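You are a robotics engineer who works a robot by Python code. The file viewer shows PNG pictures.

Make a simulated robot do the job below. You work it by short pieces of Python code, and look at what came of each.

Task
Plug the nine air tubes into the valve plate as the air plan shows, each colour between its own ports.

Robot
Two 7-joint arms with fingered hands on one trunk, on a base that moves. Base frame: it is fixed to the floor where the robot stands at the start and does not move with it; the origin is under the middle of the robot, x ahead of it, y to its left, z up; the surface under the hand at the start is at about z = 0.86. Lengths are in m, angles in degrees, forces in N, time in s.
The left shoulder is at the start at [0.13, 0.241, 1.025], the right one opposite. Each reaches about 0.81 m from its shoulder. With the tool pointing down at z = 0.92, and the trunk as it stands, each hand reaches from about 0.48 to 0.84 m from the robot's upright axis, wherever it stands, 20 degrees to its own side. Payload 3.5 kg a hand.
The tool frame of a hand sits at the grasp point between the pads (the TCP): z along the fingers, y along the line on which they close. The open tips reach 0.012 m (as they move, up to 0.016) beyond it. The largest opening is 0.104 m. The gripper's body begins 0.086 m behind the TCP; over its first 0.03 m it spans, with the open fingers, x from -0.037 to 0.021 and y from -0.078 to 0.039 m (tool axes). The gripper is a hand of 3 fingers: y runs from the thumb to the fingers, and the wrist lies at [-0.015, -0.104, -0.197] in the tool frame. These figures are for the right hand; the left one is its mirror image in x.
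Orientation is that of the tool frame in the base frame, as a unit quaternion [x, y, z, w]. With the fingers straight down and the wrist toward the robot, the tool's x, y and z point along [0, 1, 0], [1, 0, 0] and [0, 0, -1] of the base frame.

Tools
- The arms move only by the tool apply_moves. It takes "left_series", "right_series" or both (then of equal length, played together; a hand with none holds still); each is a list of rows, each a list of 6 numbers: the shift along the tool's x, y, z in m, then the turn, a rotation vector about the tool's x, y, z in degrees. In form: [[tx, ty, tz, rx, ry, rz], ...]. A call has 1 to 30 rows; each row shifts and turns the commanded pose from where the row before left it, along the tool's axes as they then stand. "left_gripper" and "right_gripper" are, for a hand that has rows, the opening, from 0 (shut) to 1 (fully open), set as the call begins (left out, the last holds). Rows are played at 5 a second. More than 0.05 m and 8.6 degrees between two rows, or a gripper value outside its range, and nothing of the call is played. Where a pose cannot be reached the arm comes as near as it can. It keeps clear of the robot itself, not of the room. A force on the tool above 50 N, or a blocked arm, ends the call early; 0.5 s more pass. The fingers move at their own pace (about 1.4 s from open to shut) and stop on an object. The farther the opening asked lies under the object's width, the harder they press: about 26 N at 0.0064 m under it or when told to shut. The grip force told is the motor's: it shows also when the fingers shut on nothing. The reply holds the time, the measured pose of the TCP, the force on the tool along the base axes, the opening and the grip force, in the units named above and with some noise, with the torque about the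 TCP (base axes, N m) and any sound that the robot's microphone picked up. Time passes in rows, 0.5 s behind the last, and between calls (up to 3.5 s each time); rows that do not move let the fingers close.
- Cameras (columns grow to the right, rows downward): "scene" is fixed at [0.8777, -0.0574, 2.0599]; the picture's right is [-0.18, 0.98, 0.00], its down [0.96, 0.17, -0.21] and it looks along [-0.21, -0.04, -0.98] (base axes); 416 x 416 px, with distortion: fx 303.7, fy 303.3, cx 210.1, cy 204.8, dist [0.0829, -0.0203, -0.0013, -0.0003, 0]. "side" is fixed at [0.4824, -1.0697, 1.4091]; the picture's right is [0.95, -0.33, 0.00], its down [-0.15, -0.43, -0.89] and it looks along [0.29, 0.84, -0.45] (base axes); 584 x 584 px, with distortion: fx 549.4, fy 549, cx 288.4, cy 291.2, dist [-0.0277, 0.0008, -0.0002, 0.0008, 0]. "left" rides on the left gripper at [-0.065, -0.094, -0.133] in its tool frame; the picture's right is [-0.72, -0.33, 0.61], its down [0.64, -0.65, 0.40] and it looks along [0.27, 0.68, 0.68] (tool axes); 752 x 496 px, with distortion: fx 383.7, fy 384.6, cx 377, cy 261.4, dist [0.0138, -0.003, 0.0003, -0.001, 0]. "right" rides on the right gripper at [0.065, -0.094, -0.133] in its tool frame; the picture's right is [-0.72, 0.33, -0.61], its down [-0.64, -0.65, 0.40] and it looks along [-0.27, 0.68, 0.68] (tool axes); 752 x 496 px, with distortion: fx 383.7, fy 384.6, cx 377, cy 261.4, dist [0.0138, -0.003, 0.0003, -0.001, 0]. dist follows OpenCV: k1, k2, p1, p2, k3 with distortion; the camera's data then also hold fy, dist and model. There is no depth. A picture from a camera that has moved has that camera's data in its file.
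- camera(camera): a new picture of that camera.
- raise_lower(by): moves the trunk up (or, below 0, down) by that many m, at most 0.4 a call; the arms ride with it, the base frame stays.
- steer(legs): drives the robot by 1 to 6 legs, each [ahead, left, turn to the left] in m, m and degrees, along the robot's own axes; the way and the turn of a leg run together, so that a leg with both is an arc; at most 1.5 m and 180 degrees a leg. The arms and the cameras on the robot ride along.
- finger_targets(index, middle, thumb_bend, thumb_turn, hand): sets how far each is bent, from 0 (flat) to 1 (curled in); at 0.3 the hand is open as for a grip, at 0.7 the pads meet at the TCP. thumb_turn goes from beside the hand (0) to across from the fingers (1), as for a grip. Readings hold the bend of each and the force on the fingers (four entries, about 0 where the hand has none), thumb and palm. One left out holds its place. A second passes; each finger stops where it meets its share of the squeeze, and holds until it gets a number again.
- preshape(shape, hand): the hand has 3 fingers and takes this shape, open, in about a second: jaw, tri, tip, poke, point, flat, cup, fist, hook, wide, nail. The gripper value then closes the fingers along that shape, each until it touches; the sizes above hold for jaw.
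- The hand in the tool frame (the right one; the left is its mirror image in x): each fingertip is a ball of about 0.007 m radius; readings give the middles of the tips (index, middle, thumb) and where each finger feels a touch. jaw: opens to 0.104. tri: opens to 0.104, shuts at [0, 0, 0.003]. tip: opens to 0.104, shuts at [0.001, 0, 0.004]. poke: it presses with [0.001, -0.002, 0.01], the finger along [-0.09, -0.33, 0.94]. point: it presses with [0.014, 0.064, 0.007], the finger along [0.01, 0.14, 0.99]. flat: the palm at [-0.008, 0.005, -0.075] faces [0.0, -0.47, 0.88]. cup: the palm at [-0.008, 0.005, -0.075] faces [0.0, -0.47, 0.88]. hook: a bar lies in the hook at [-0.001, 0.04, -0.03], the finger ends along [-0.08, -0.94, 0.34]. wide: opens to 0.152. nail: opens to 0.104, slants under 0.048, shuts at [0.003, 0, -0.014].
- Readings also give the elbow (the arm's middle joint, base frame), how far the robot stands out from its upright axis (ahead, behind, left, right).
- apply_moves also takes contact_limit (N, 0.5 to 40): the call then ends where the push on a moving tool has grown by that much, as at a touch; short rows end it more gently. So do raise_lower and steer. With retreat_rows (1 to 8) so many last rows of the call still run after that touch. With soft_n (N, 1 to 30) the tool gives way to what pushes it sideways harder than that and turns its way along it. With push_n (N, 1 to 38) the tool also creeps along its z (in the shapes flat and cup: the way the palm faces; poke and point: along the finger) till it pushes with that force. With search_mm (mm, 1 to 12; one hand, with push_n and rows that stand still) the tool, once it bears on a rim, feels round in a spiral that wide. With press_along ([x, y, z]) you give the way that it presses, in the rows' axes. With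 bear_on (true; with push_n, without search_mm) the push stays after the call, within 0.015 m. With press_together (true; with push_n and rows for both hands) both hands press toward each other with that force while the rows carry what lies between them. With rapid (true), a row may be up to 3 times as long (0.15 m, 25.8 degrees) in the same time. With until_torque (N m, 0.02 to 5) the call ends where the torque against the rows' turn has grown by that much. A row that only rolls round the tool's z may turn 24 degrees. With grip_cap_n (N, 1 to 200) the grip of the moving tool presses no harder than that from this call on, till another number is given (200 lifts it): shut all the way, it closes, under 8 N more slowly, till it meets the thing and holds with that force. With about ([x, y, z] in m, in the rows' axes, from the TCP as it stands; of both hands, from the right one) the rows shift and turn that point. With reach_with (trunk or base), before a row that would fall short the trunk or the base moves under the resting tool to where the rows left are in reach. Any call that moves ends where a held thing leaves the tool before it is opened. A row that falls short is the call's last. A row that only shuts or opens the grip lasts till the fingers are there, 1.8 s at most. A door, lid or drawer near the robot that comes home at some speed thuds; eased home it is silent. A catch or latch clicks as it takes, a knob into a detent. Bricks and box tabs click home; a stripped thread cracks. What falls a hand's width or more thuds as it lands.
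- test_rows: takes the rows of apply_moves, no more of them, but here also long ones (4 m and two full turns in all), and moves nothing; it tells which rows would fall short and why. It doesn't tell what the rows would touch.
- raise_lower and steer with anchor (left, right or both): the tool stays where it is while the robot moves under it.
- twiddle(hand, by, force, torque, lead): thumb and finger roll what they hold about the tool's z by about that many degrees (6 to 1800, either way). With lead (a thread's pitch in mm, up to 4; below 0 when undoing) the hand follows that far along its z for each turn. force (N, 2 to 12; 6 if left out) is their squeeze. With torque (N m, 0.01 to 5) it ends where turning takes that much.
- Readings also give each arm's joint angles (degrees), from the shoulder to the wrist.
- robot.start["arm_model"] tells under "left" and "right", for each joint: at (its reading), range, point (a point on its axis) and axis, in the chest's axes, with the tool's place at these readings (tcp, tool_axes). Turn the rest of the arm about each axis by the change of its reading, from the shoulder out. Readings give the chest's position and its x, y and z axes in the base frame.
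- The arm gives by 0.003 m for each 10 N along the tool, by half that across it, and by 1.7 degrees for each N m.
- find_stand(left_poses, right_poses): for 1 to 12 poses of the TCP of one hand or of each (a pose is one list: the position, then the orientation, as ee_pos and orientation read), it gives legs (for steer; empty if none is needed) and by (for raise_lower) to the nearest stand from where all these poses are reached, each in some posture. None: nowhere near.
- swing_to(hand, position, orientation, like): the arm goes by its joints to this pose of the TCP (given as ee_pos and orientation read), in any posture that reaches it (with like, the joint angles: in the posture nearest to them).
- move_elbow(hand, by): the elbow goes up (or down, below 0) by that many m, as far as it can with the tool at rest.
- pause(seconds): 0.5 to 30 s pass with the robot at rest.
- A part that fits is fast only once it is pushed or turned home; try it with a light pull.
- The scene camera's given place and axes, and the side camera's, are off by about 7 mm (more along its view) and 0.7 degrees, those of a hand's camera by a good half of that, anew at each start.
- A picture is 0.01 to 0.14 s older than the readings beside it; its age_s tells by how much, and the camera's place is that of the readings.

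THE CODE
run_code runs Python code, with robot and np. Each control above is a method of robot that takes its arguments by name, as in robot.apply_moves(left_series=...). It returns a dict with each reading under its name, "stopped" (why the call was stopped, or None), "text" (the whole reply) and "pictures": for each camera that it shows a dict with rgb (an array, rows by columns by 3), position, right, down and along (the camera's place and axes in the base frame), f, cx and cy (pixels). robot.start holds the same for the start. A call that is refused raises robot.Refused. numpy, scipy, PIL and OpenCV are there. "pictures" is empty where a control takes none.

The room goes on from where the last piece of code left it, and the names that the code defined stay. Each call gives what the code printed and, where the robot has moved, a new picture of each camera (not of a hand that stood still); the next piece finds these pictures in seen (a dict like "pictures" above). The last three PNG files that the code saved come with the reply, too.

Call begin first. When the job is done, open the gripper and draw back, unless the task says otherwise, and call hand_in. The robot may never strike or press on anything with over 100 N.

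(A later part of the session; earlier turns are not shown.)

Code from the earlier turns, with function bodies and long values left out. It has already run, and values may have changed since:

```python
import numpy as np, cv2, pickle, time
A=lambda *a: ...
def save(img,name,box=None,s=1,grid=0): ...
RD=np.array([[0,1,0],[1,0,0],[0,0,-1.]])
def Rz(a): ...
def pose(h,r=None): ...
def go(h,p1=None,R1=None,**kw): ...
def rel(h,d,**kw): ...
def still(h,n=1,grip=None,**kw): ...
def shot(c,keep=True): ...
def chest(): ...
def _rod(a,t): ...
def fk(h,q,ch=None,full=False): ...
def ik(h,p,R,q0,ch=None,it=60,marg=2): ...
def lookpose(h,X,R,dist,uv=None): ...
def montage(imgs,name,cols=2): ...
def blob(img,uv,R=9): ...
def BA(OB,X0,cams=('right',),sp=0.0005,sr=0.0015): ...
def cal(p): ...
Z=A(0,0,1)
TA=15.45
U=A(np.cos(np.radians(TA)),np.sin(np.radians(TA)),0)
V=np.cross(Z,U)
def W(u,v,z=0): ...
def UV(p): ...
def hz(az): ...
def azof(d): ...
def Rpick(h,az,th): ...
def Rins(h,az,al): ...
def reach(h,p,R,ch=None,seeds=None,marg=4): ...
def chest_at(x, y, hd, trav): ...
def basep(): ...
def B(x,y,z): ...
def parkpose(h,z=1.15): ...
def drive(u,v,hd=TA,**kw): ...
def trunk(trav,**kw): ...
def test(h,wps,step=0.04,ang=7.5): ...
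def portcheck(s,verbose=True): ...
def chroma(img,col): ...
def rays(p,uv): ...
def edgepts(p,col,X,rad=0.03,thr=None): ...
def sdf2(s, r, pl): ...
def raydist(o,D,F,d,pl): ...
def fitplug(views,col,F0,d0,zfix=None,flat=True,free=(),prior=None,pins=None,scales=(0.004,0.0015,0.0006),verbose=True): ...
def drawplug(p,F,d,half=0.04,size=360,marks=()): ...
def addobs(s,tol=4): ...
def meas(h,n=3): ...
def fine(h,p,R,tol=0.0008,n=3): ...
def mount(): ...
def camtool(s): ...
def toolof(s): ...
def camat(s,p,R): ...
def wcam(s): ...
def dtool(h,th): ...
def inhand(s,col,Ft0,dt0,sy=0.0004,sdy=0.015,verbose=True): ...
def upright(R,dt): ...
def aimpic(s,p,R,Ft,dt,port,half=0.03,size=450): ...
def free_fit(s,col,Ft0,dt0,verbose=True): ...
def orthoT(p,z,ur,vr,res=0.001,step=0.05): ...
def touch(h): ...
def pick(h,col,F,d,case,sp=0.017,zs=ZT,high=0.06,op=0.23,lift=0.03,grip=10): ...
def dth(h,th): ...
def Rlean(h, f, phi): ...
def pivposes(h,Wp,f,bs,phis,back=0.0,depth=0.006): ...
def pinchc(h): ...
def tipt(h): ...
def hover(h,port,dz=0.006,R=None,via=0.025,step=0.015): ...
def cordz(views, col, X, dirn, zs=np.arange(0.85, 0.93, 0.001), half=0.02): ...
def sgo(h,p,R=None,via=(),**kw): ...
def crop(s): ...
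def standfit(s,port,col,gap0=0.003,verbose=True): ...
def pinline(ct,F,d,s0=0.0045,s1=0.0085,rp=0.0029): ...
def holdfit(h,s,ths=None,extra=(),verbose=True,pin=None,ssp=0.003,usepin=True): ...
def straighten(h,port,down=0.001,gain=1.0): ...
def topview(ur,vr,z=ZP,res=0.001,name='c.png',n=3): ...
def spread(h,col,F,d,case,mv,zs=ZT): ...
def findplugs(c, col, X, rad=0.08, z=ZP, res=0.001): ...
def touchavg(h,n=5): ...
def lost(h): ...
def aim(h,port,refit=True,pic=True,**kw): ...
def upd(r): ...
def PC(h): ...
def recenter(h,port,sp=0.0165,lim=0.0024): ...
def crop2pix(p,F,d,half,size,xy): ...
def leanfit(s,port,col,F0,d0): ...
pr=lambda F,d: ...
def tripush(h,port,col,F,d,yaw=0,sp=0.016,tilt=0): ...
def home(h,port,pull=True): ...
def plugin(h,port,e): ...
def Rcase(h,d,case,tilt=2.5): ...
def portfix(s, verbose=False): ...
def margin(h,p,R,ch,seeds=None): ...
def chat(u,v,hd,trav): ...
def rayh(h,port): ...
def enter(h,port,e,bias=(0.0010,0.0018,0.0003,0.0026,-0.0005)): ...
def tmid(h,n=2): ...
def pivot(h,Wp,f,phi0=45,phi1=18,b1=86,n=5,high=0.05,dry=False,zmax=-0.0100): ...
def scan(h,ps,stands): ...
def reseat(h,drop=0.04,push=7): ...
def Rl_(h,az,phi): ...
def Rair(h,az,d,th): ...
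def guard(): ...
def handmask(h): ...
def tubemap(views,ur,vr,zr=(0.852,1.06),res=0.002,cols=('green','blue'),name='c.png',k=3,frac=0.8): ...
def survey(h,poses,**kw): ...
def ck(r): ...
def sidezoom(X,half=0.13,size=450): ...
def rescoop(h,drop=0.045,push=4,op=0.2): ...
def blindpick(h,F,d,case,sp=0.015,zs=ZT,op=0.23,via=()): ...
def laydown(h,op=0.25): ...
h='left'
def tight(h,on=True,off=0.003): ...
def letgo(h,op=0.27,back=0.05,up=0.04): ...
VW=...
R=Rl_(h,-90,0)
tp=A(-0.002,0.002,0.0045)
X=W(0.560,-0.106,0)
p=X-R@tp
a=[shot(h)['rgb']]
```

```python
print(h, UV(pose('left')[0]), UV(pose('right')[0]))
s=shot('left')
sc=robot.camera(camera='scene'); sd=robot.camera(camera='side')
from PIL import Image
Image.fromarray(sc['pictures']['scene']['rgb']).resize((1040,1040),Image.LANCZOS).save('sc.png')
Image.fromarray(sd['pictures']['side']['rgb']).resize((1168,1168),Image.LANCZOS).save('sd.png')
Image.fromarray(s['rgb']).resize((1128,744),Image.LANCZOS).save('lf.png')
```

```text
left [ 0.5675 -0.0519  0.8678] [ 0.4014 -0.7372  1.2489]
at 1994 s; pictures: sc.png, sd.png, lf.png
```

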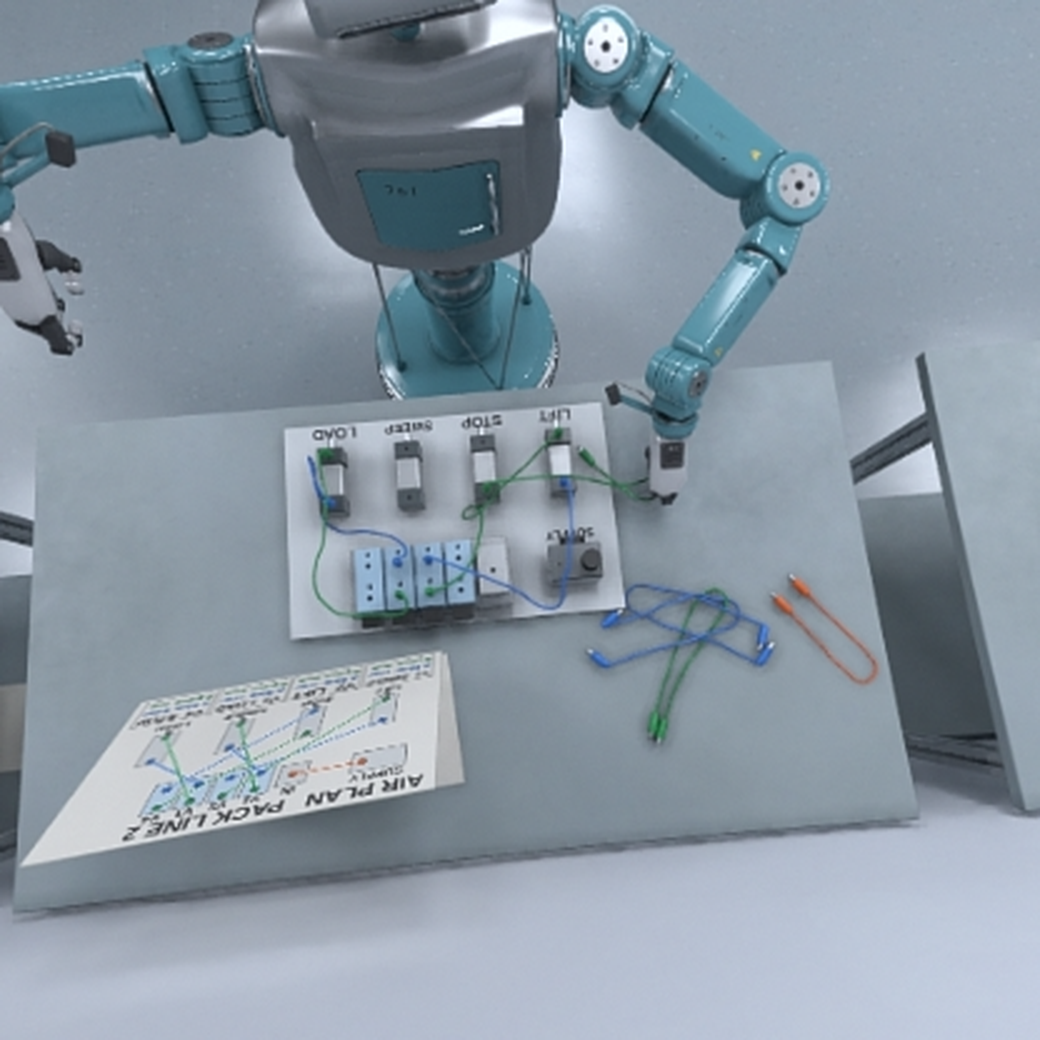

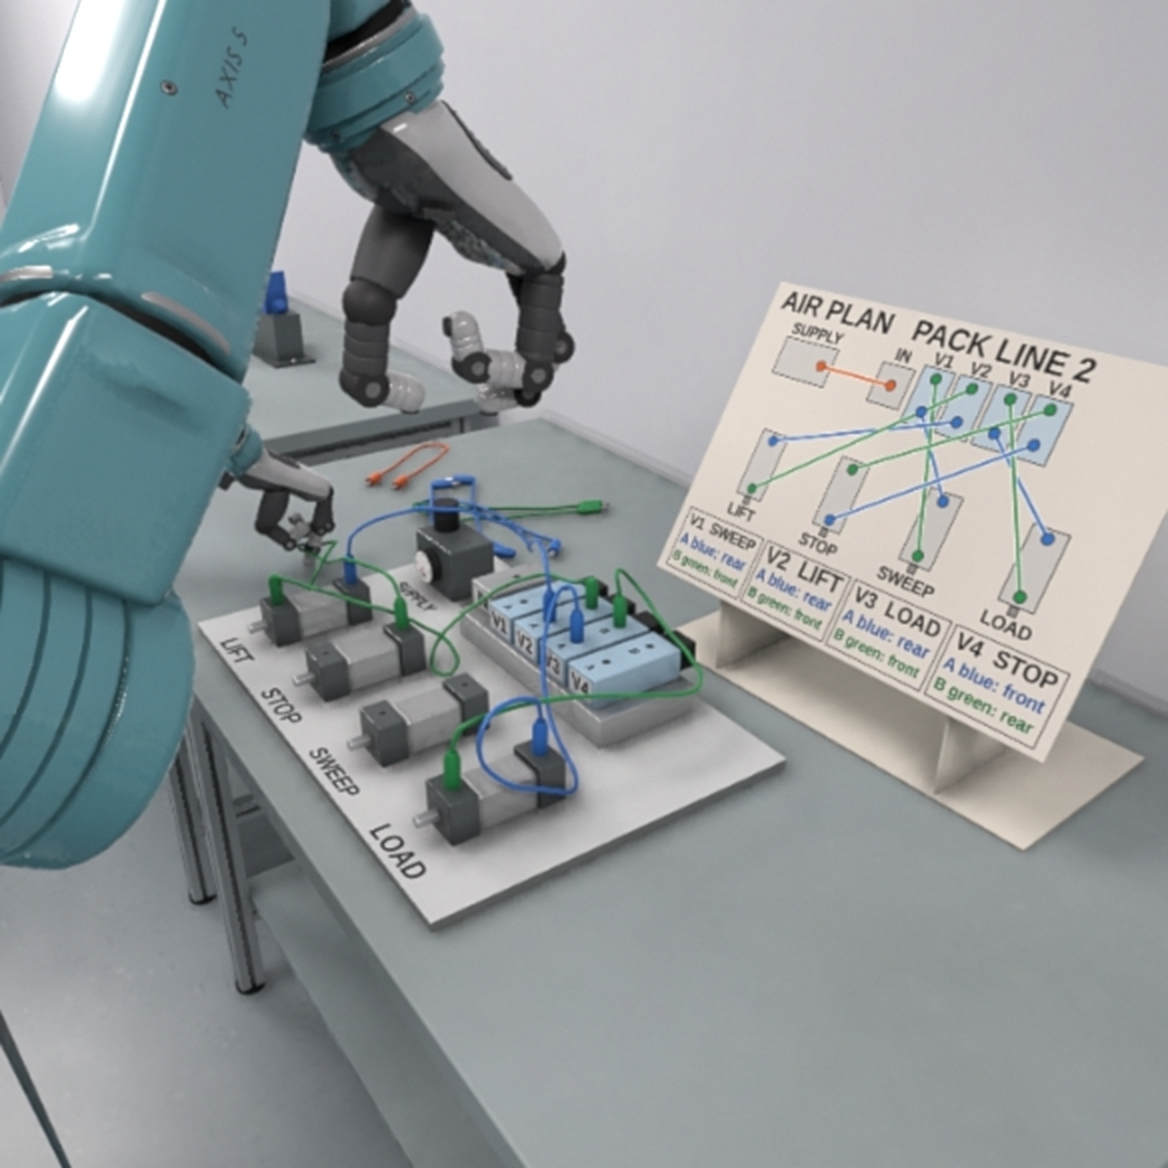

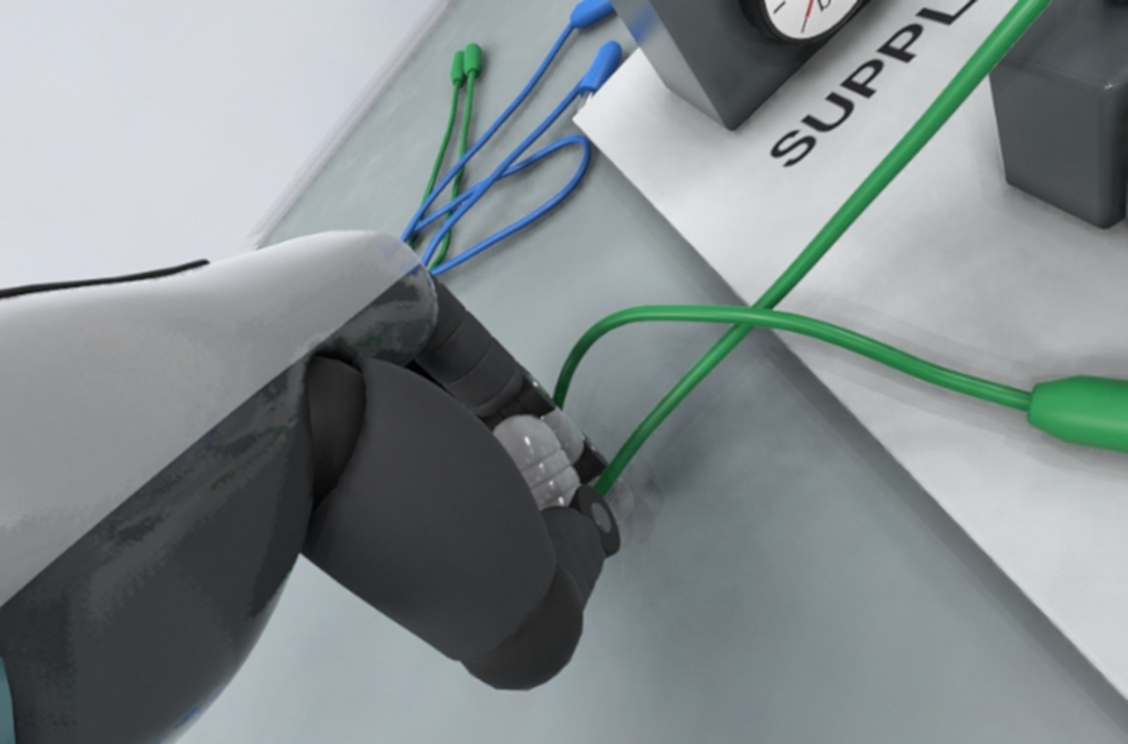

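```python
import glob, re
fs=sorted(glob.glob('lib*.py'),key=lambda s:int(re.findall(r'\d+',s)[0]))
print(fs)
import ast
SRC={}
for f_ in fs:
    t_=open(f_).read()
    for nd in ast.parse(t_).body:
        if isinstance(nd,ast.FunctionDef): SRC[nd.name]=ast.get_source_segment(t_,nd)
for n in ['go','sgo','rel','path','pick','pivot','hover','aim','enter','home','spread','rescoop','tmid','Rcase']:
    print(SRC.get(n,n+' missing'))
```

```text
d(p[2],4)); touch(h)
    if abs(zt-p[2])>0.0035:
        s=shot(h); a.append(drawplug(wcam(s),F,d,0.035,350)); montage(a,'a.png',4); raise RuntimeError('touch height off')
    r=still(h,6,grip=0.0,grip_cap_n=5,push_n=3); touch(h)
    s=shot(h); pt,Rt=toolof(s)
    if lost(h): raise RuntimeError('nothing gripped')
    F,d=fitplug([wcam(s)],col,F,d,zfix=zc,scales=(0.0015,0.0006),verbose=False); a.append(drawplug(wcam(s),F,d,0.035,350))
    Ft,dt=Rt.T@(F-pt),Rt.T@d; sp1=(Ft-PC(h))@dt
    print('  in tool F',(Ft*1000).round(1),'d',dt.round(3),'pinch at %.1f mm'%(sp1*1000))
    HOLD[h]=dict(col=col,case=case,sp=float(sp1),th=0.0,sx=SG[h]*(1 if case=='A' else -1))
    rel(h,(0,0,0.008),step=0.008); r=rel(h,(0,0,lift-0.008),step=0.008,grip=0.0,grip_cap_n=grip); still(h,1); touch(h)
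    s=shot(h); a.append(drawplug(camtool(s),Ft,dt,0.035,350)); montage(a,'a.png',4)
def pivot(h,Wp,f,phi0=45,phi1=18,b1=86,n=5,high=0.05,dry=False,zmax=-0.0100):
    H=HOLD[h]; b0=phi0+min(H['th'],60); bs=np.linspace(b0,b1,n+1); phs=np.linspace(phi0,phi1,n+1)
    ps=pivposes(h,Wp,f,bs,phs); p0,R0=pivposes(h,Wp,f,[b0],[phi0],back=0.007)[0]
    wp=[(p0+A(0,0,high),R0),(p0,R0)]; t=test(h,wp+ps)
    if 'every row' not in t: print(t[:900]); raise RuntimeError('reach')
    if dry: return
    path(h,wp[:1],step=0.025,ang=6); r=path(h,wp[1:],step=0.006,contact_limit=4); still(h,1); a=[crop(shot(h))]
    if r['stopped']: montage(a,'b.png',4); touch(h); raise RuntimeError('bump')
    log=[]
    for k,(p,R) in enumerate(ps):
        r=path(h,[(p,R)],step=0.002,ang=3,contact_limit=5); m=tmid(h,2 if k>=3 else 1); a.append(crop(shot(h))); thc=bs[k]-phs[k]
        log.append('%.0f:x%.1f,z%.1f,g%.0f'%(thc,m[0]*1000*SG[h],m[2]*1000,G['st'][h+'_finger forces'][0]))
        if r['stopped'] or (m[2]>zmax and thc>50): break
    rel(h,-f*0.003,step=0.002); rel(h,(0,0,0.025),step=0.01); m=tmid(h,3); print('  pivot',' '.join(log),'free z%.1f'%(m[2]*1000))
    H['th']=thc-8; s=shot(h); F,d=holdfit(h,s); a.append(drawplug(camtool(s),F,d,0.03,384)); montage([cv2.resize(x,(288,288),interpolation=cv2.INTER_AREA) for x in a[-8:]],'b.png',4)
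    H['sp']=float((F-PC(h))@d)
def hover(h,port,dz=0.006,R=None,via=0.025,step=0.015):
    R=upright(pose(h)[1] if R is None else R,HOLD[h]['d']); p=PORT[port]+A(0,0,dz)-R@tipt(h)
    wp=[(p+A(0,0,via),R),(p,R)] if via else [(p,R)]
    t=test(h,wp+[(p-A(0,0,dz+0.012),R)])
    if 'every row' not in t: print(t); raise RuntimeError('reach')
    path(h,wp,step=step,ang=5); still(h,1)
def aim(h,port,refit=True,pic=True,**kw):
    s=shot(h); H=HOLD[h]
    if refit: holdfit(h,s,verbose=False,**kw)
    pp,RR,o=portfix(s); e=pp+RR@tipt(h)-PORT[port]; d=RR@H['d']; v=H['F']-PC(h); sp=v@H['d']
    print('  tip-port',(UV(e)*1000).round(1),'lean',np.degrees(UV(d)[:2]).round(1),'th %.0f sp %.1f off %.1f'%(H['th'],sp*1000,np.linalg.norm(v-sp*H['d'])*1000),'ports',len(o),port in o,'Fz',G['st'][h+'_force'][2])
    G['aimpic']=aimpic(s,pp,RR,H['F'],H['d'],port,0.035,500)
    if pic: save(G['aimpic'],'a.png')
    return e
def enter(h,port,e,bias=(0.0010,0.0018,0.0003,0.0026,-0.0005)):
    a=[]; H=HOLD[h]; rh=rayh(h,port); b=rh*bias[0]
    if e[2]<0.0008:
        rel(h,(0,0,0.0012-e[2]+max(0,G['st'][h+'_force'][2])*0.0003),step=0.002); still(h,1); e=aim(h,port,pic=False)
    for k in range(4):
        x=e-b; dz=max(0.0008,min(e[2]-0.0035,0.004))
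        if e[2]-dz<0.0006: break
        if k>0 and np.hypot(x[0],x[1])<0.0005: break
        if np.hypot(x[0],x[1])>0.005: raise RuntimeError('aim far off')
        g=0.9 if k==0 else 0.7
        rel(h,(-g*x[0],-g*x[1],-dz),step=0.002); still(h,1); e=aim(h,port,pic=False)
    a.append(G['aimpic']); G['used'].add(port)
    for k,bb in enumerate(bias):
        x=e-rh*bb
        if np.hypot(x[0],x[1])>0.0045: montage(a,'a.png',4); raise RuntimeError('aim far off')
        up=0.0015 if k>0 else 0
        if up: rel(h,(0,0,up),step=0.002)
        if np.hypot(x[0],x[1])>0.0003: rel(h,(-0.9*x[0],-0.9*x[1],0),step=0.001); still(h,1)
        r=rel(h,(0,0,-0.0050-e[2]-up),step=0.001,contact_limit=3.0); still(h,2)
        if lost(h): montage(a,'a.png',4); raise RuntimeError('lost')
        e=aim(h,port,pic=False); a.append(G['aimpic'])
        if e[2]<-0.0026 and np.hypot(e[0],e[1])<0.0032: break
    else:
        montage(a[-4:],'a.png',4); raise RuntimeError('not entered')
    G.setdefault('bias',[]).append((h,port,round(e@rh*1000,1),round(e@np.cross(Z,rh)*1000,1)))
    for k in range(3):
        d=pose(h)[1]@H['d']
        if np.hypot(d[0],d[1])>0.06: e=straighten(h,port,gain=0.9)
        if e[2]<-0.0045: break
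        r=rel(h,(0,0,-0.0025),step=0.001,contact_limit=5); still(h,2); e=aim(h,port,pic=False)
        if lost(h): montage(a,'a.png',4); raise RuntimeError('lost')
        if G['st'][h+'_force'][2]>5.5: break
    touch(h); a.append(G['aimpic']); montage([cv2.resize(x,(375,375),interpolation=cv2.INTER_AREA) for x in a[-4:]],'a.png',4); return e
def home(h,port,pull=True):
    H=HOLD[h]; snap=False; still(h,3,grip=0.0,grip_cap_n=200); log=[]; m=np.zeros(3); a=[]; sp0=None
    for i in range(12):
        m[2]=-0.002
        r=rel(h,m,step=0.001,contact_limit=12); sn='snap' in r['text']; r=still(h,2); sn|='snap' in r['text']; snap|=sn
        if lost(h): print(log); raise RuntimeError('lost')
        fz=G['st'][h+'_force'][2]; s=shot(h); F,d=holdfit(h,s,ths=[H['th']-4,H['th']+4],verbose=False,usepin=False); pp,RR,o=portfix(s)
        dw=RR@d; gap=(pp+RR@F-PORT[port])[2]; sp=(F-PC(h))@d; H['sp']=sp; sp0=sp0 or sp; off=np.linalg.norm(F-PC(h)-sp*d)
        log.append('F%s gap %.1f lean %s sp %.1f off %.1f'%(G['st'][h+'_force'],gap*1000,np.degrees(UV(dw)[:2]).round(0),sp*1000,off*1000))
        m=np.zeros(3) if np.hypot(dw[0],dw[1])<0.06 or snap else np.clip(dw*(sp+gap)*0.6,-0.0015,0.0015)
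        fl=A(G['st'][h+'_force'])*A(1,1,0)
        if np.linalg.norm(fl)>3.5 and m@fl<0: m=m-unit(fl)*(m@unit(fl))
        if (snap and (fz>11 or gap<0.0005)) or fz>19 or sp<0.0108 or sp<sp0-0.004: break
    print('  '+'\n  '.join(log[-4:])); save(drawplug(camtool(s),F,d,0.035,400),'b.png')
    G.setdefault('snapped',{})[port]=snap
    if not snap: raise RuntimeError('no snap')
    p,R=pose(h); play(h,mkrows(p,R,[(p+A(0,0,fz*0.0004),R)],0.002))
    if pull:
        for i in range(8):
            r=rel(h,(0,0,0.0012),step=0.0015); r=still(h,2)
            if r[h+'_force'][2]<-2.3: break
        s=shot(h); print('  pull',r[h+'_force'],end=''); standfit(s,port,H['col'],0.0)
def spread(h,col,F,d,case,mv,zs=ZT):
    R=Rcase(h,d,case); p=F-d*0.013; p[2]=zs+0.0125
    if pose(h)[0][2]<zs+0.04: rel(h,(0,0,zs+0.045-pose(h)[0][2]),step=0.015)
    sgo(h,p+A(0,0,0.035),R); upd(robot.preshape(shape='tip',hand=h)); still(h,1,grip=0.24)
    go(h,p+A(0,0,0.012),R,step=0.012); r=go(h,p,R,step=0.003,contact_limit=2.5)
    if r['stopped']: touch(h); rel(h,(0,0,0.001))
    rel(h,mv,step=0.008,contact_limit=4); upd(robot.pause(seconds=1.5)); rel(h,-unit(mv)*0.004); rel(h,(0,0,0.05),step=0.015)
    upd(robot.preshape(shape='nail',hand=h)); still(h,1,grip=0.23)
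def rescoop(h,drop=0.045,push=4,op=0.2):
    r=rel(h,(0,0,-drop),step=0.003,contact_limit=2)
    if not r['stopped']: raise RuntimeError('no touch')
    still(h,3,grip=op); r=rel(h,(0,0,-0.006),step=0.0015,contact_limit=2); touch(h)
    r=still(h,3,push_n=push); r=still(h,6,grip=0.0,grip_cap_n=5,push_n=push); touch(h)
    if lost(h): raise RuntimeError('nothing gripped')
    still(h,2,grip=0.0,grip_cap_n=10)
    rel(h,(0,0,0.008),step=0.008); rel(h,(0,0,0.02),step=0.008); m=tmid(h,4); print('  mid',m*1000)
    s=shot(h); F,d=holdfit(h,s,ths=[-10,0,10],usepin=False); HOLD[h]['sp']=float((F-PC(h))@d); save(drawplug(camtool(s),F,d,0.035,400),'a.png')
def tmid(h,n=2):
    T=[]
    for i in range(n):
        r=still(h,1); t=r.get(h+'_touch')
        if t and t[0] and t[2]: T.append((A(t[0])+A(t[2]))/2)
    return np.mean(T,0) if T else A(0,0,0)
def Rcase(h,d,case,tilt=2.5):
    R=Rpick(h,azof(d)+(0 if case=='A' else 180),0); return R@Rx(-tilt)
at 1994 s; pictures: none, as the robot has not moved
```

```python
r=go(h,W(0.58,0.005,0.867),step=0.005,contact_limit=2.5); print(r['stopped'],r[h+'_force'],r[h+'_finger forces'])
s=shot(h); save(s['rgb'],'a.png'); topview((0.40,0.80),(-0.40,0.15),res=0.0007)
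```

```text
(touch)
stopped in row 7 (left hand): the force on the tool changed by as much as was asked; the commanded pose now lies on the row's line, as far along as the tool got [0.7, -2.8, 0.7] [0.1, 0.0, 0.0, 0.0, 0.1, 0.0]
at 1996 s; pictures: scene, left, side, a.png, c.png
```

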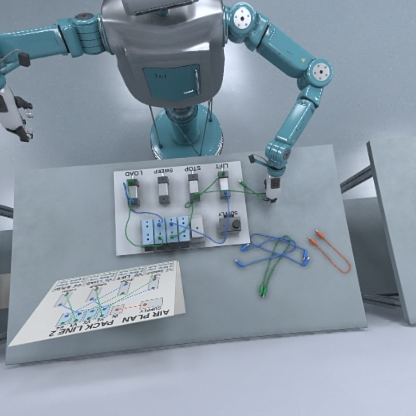

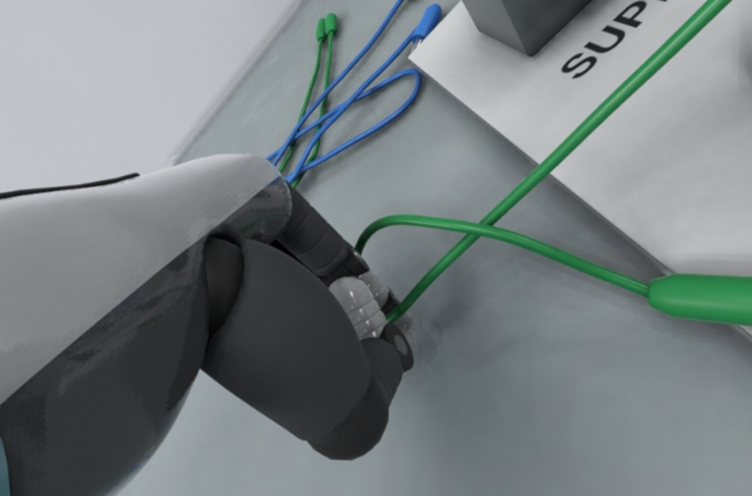

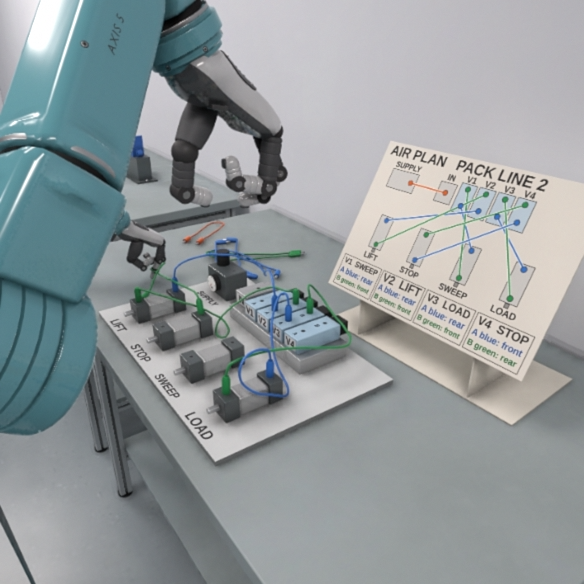

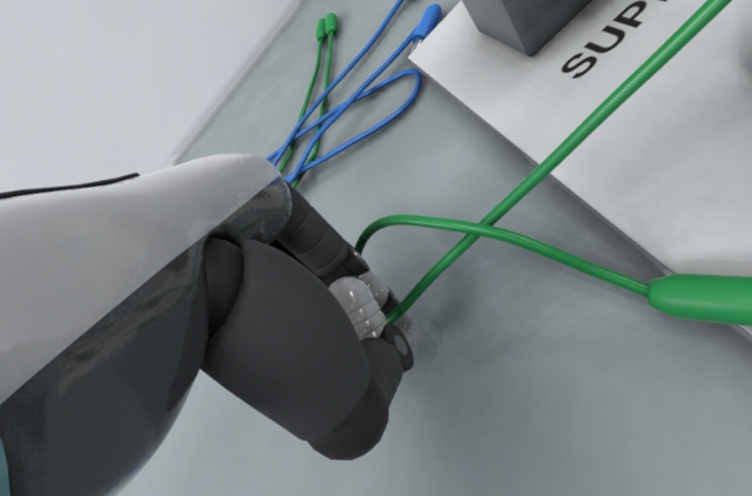

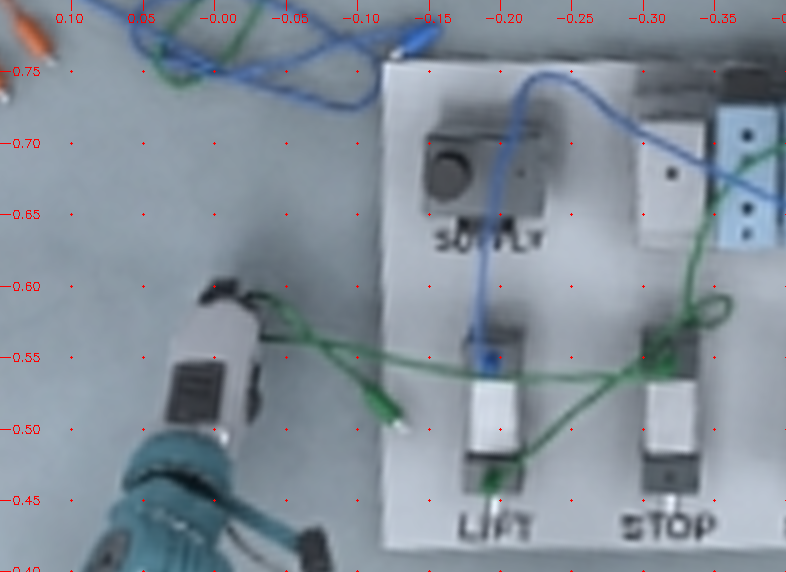

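```python
print(UV(pose(h)[0]))
r=rel(h,-V*0.02,step=0.006,contact_limit=4); print(r['stopped'],r[h+'_force']); still(h,2)
s=shot(h); save(cv2.resize(s['rgb'][150:450,230:600],None,fx=2.5,fy=2.5,interpolation=cv2.INTER_CUBIC),'a.png'); save(sidezoom(pose(h)[0],0.1,700),'b.png')
```

```text
[ 0.5726 -0.0293  0.8691]
None [0.4, -0.3, 0.8]
at 1998 s; pictures: scene, left, side, a.png, b.png
```

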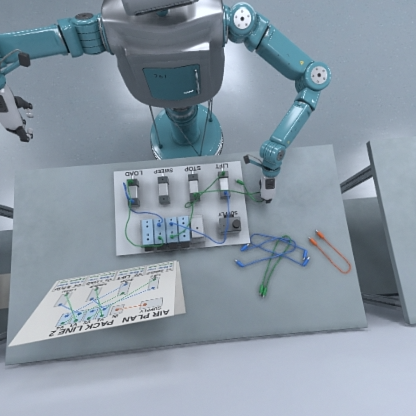

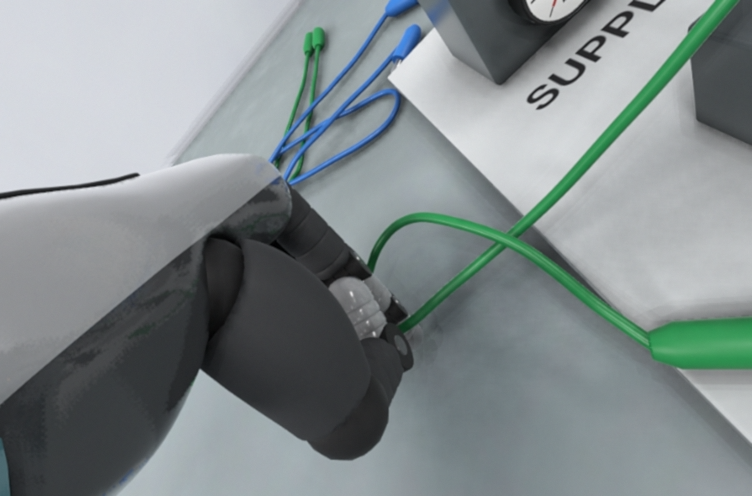

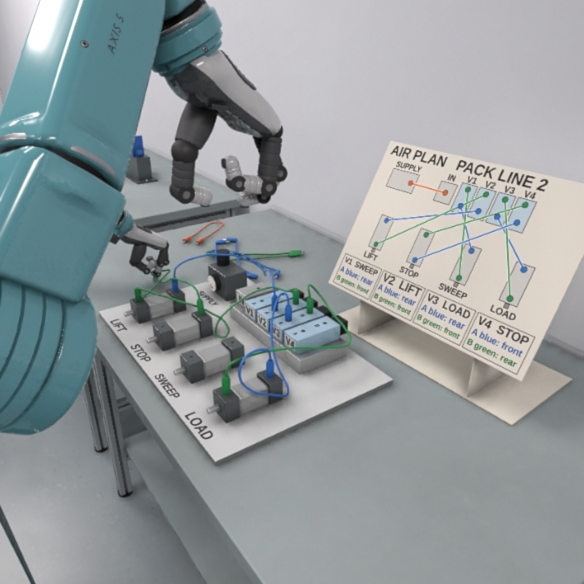

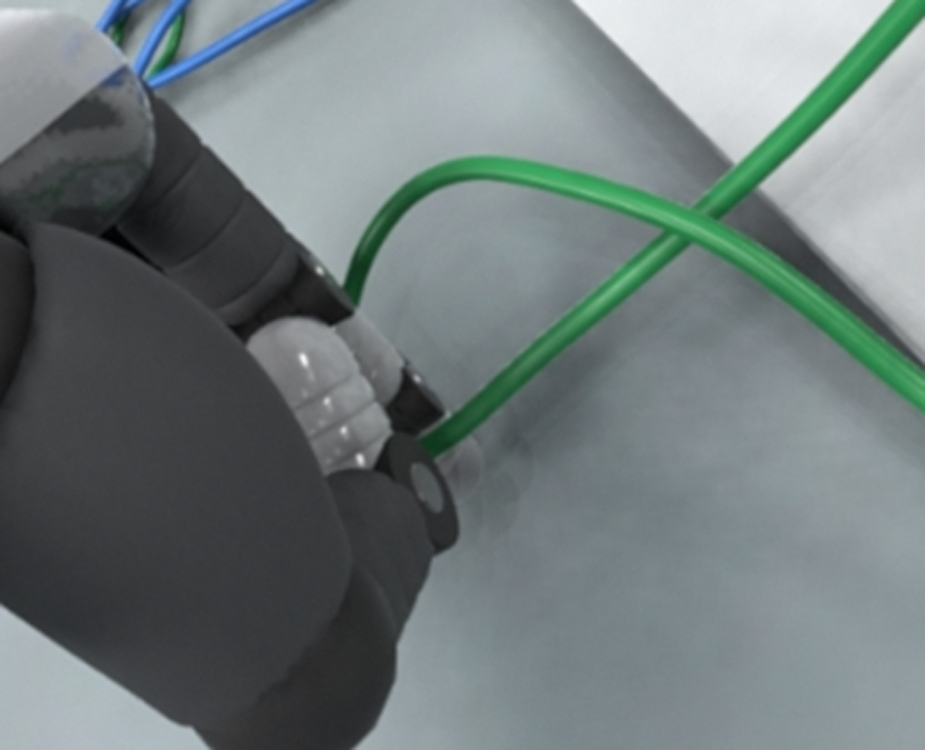

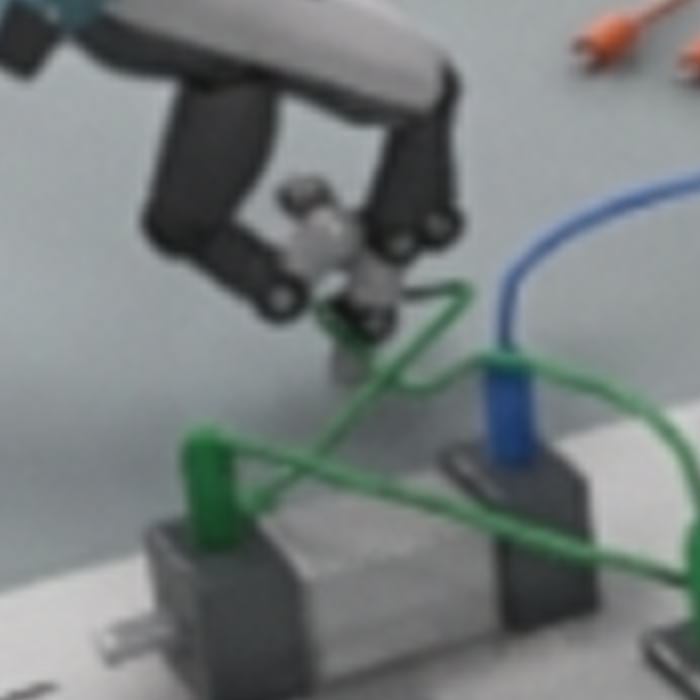

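```python
p,R=pose(h); fd=R@A(0.09,-0.33,0.94); print(UV(fd))
r=ck(rel(h,-V*0.008,step=0.006,contact_limit=2))
r=ck(rel(h,-fd*0.035+U*0.006,step=0.006,contact_limit=1.8)); print(r[h+'_force']); still(h,2)
s=shot(h); save(cv2.resize(s['rgb'][150:450,230:600],None,fx=2.5,fy=2.5,interpolation=cv2.INTER_CUBIC),'a.png'); save(sidezoom(pose(h)[0],0.1,700),'b.png')
```

```text
[-0.3312  0.0939 -0.9392]
[0.0, 0.0, -0.1]
at 2002 s; pictures: scene, left, side, a.png, b.png
```

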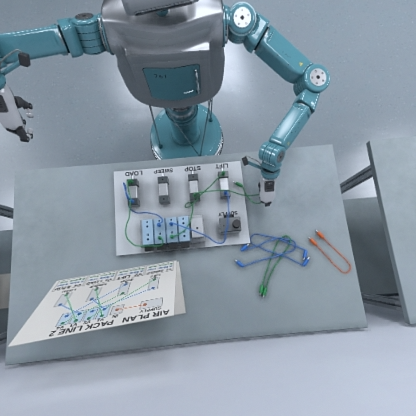

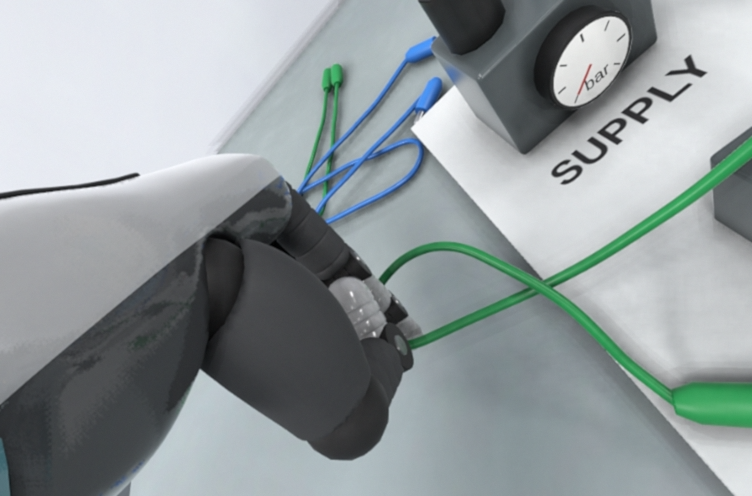

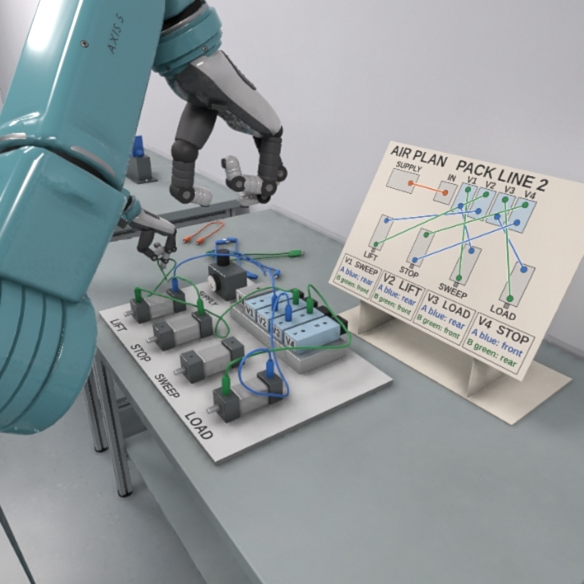

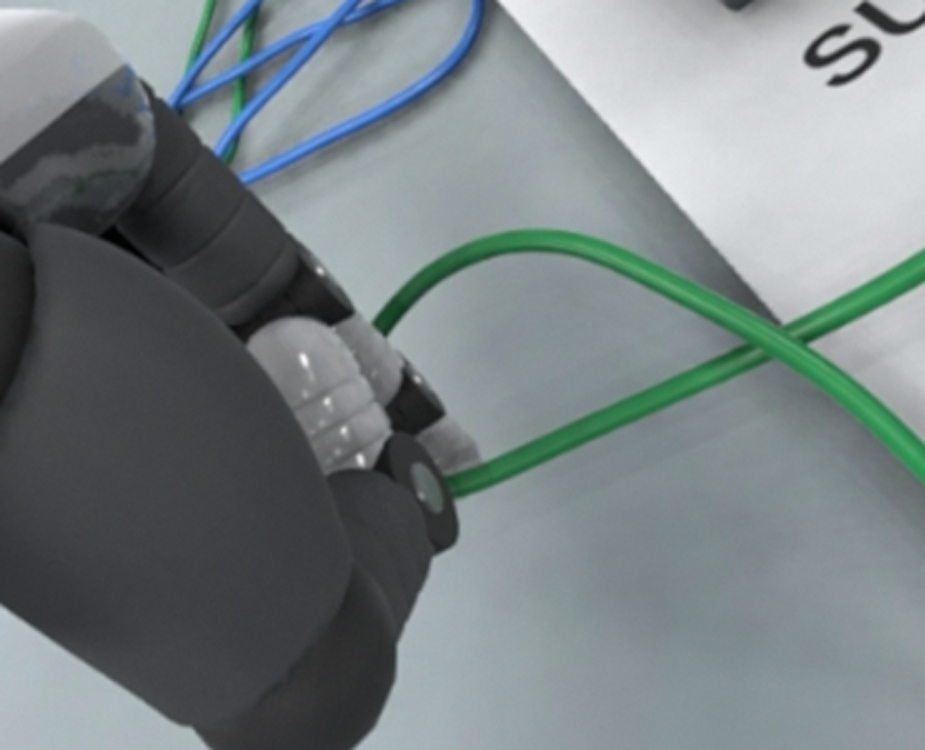

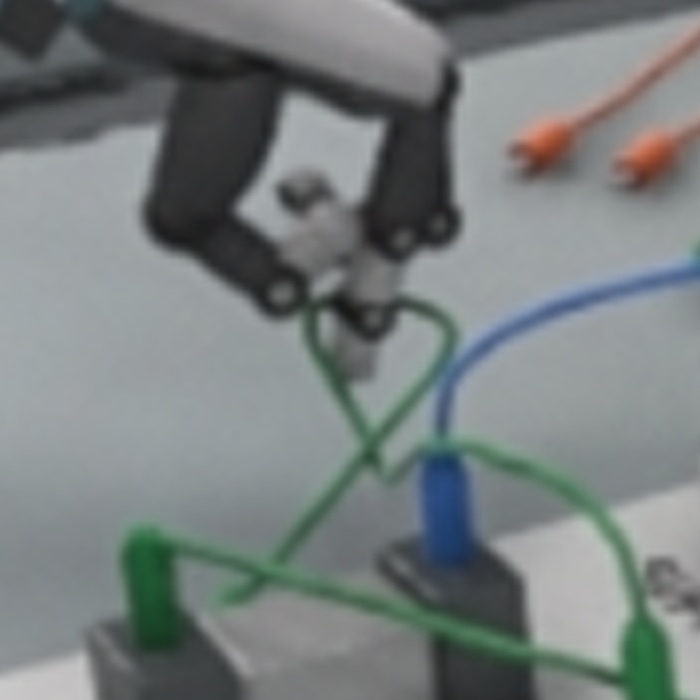

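```python
r=ck(rel(h,Z*0.03-V*0.008+U*0.004,step=0.006,contact_limit=1.8)); print(r[h+'_force']); still(h,2)
s=shot(h); save(cv2.resize(s['rgb'][150:496,230:700],None,fx=2,fy=2,interpolation=cv2.INTER_CUBIC),'a.png'); save(sidezoom(pose(h)[0],0.1,700),'b.png')
```

```text
[0.3, -0.2, -0.3]
at 2004 s; pictures: scene, left, side, a.png, b.png
```

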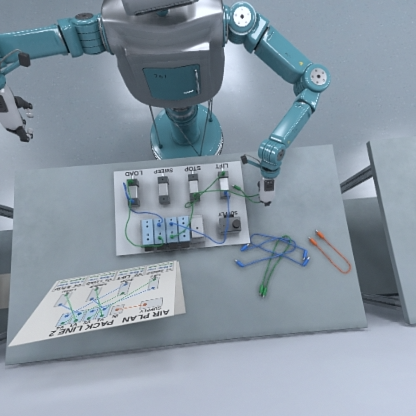

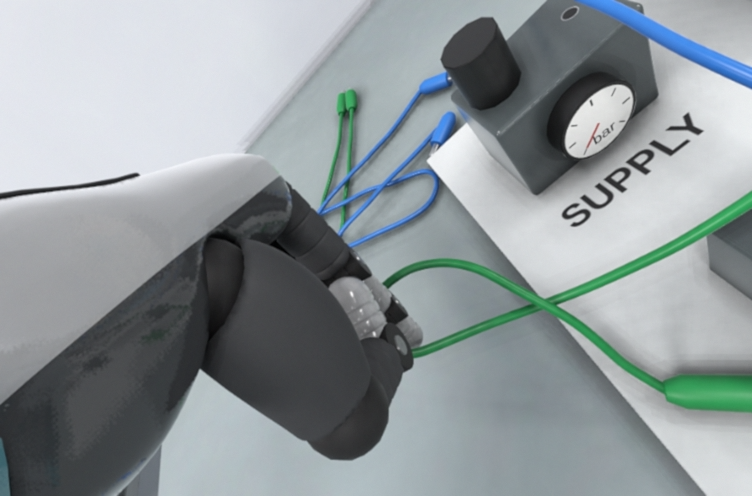

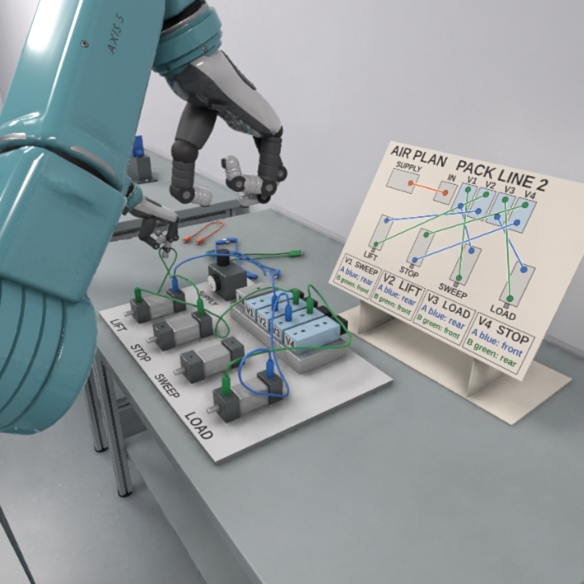

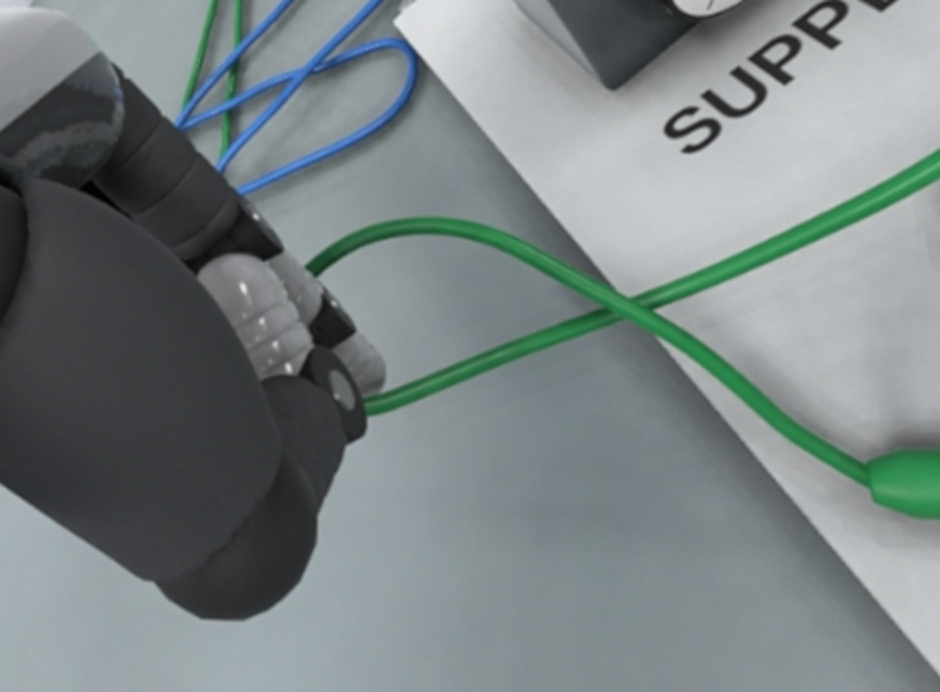

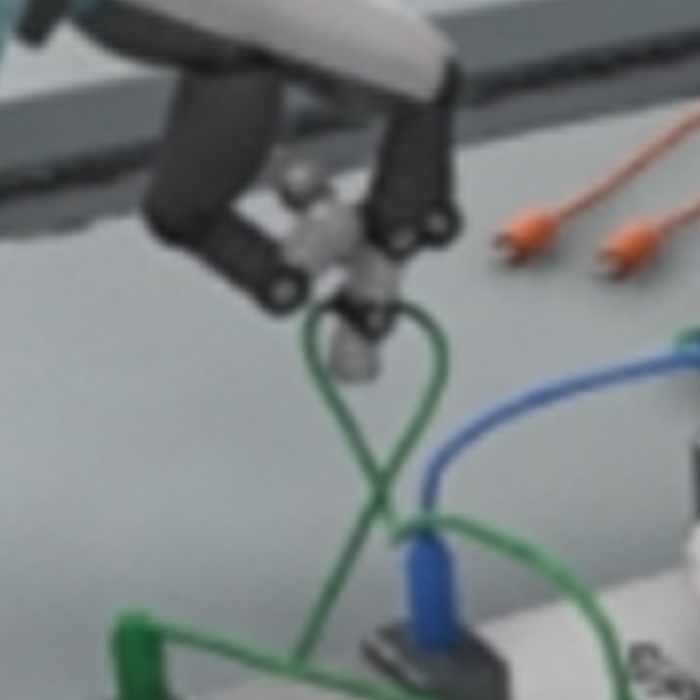

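```python
print(UV(pose(h)[0]))
r=go(h,W(0.575,-0.052,1.0),step=0.007,contact_limit=1.8); print(r['stopped'],r[h+'_force'],UV(pose(h)[0])); still(h,3)
s=shot(h); save(s['rgb'],'a.png'); save(sidezoom(pose(h)[0]-Z*0.05,0.14,700),'b.png')
```

```text
[ 0.5951 -0.0663  0.9292]
None [-0.3, -0.7, -0.3] [ 0.5756 -0.0516  0.9994]
at 2009 s; pictures: scene, left, side, a.png, b.png
```

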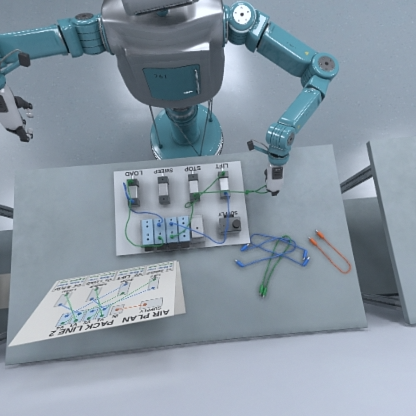

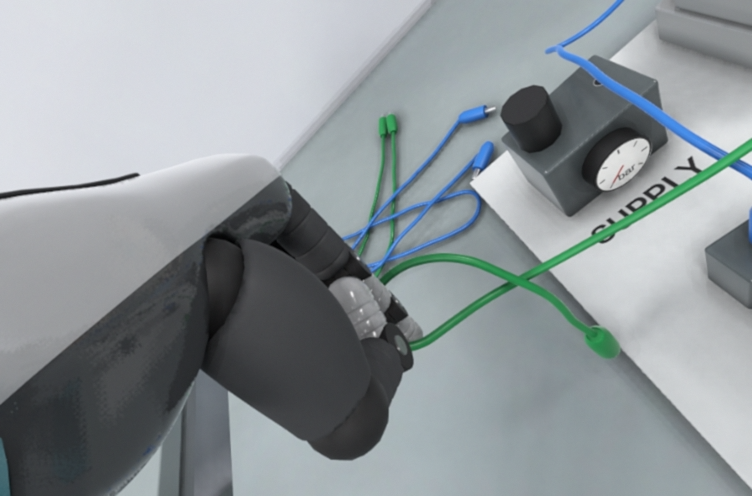

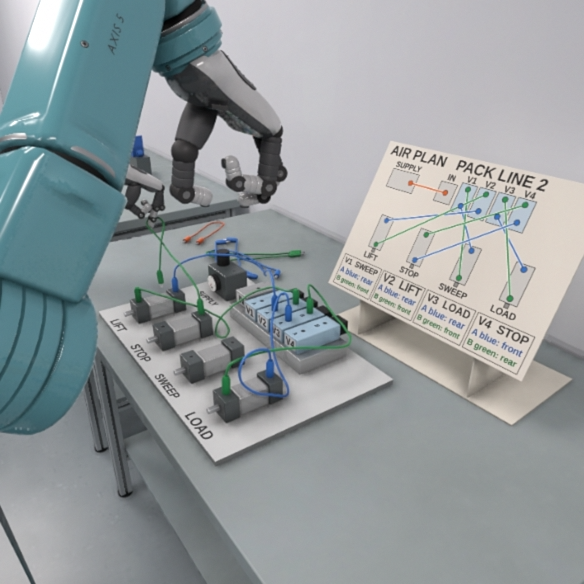

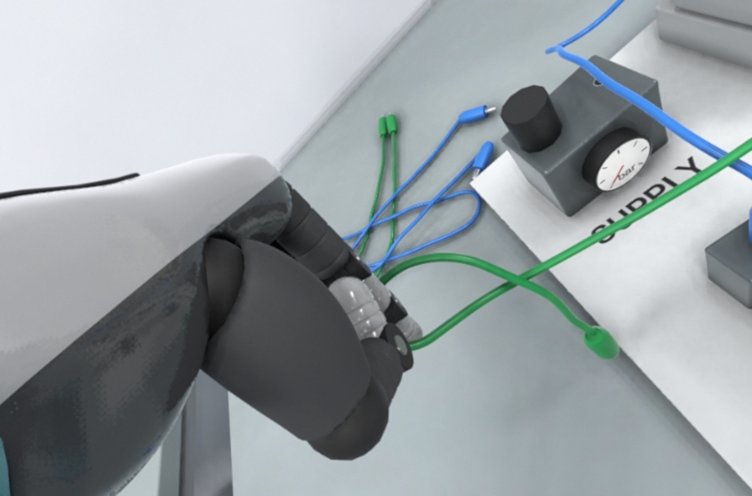

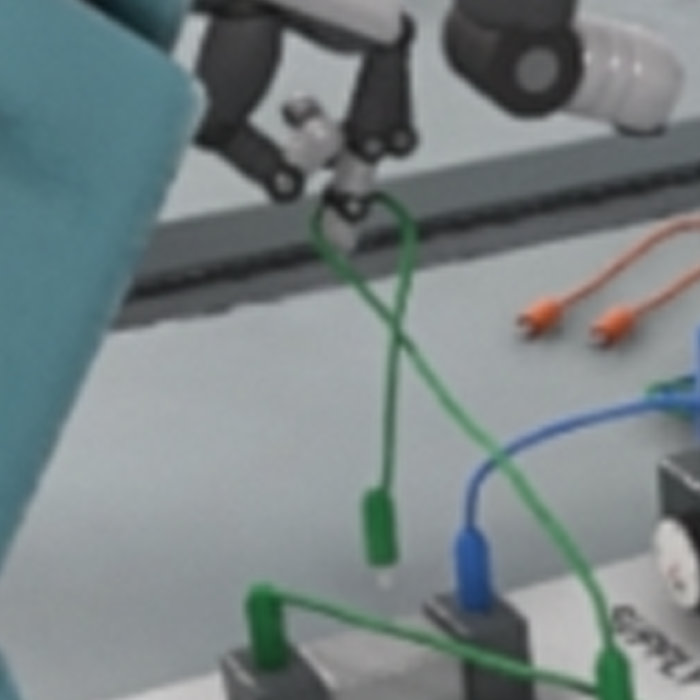

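```python
p,R=pose(h)
print(test(h,[(p,Rz(30)@R),(p,Rz(60)@R)])[:300])
r=go(h,p,Rz(45)@R,ang=4,contact_limit=1.8); print(r['stopped'],r[h+'_force']); still(h,3)
s=shot(h); save(s['rgb'],'a.png'); save(sidezoom(pose(h)[0]-Z*0.05,0.14,700),'b.png'); topview((0.40,0.80),(-0.40,0.15),z=0.9,res=0.0007)
```

```text
every row is in reach
left fingertips at the last pose, as now bent (base frame): [[0.569, 0.101, 0.997], [0.558, 0.101, 1.047], [0.573, 0.098, 1.041]]
None [-0.8, -0.1, -0.6]
at 2018 s; pictures: scene, left, side, a.png, b.png, c.png
```

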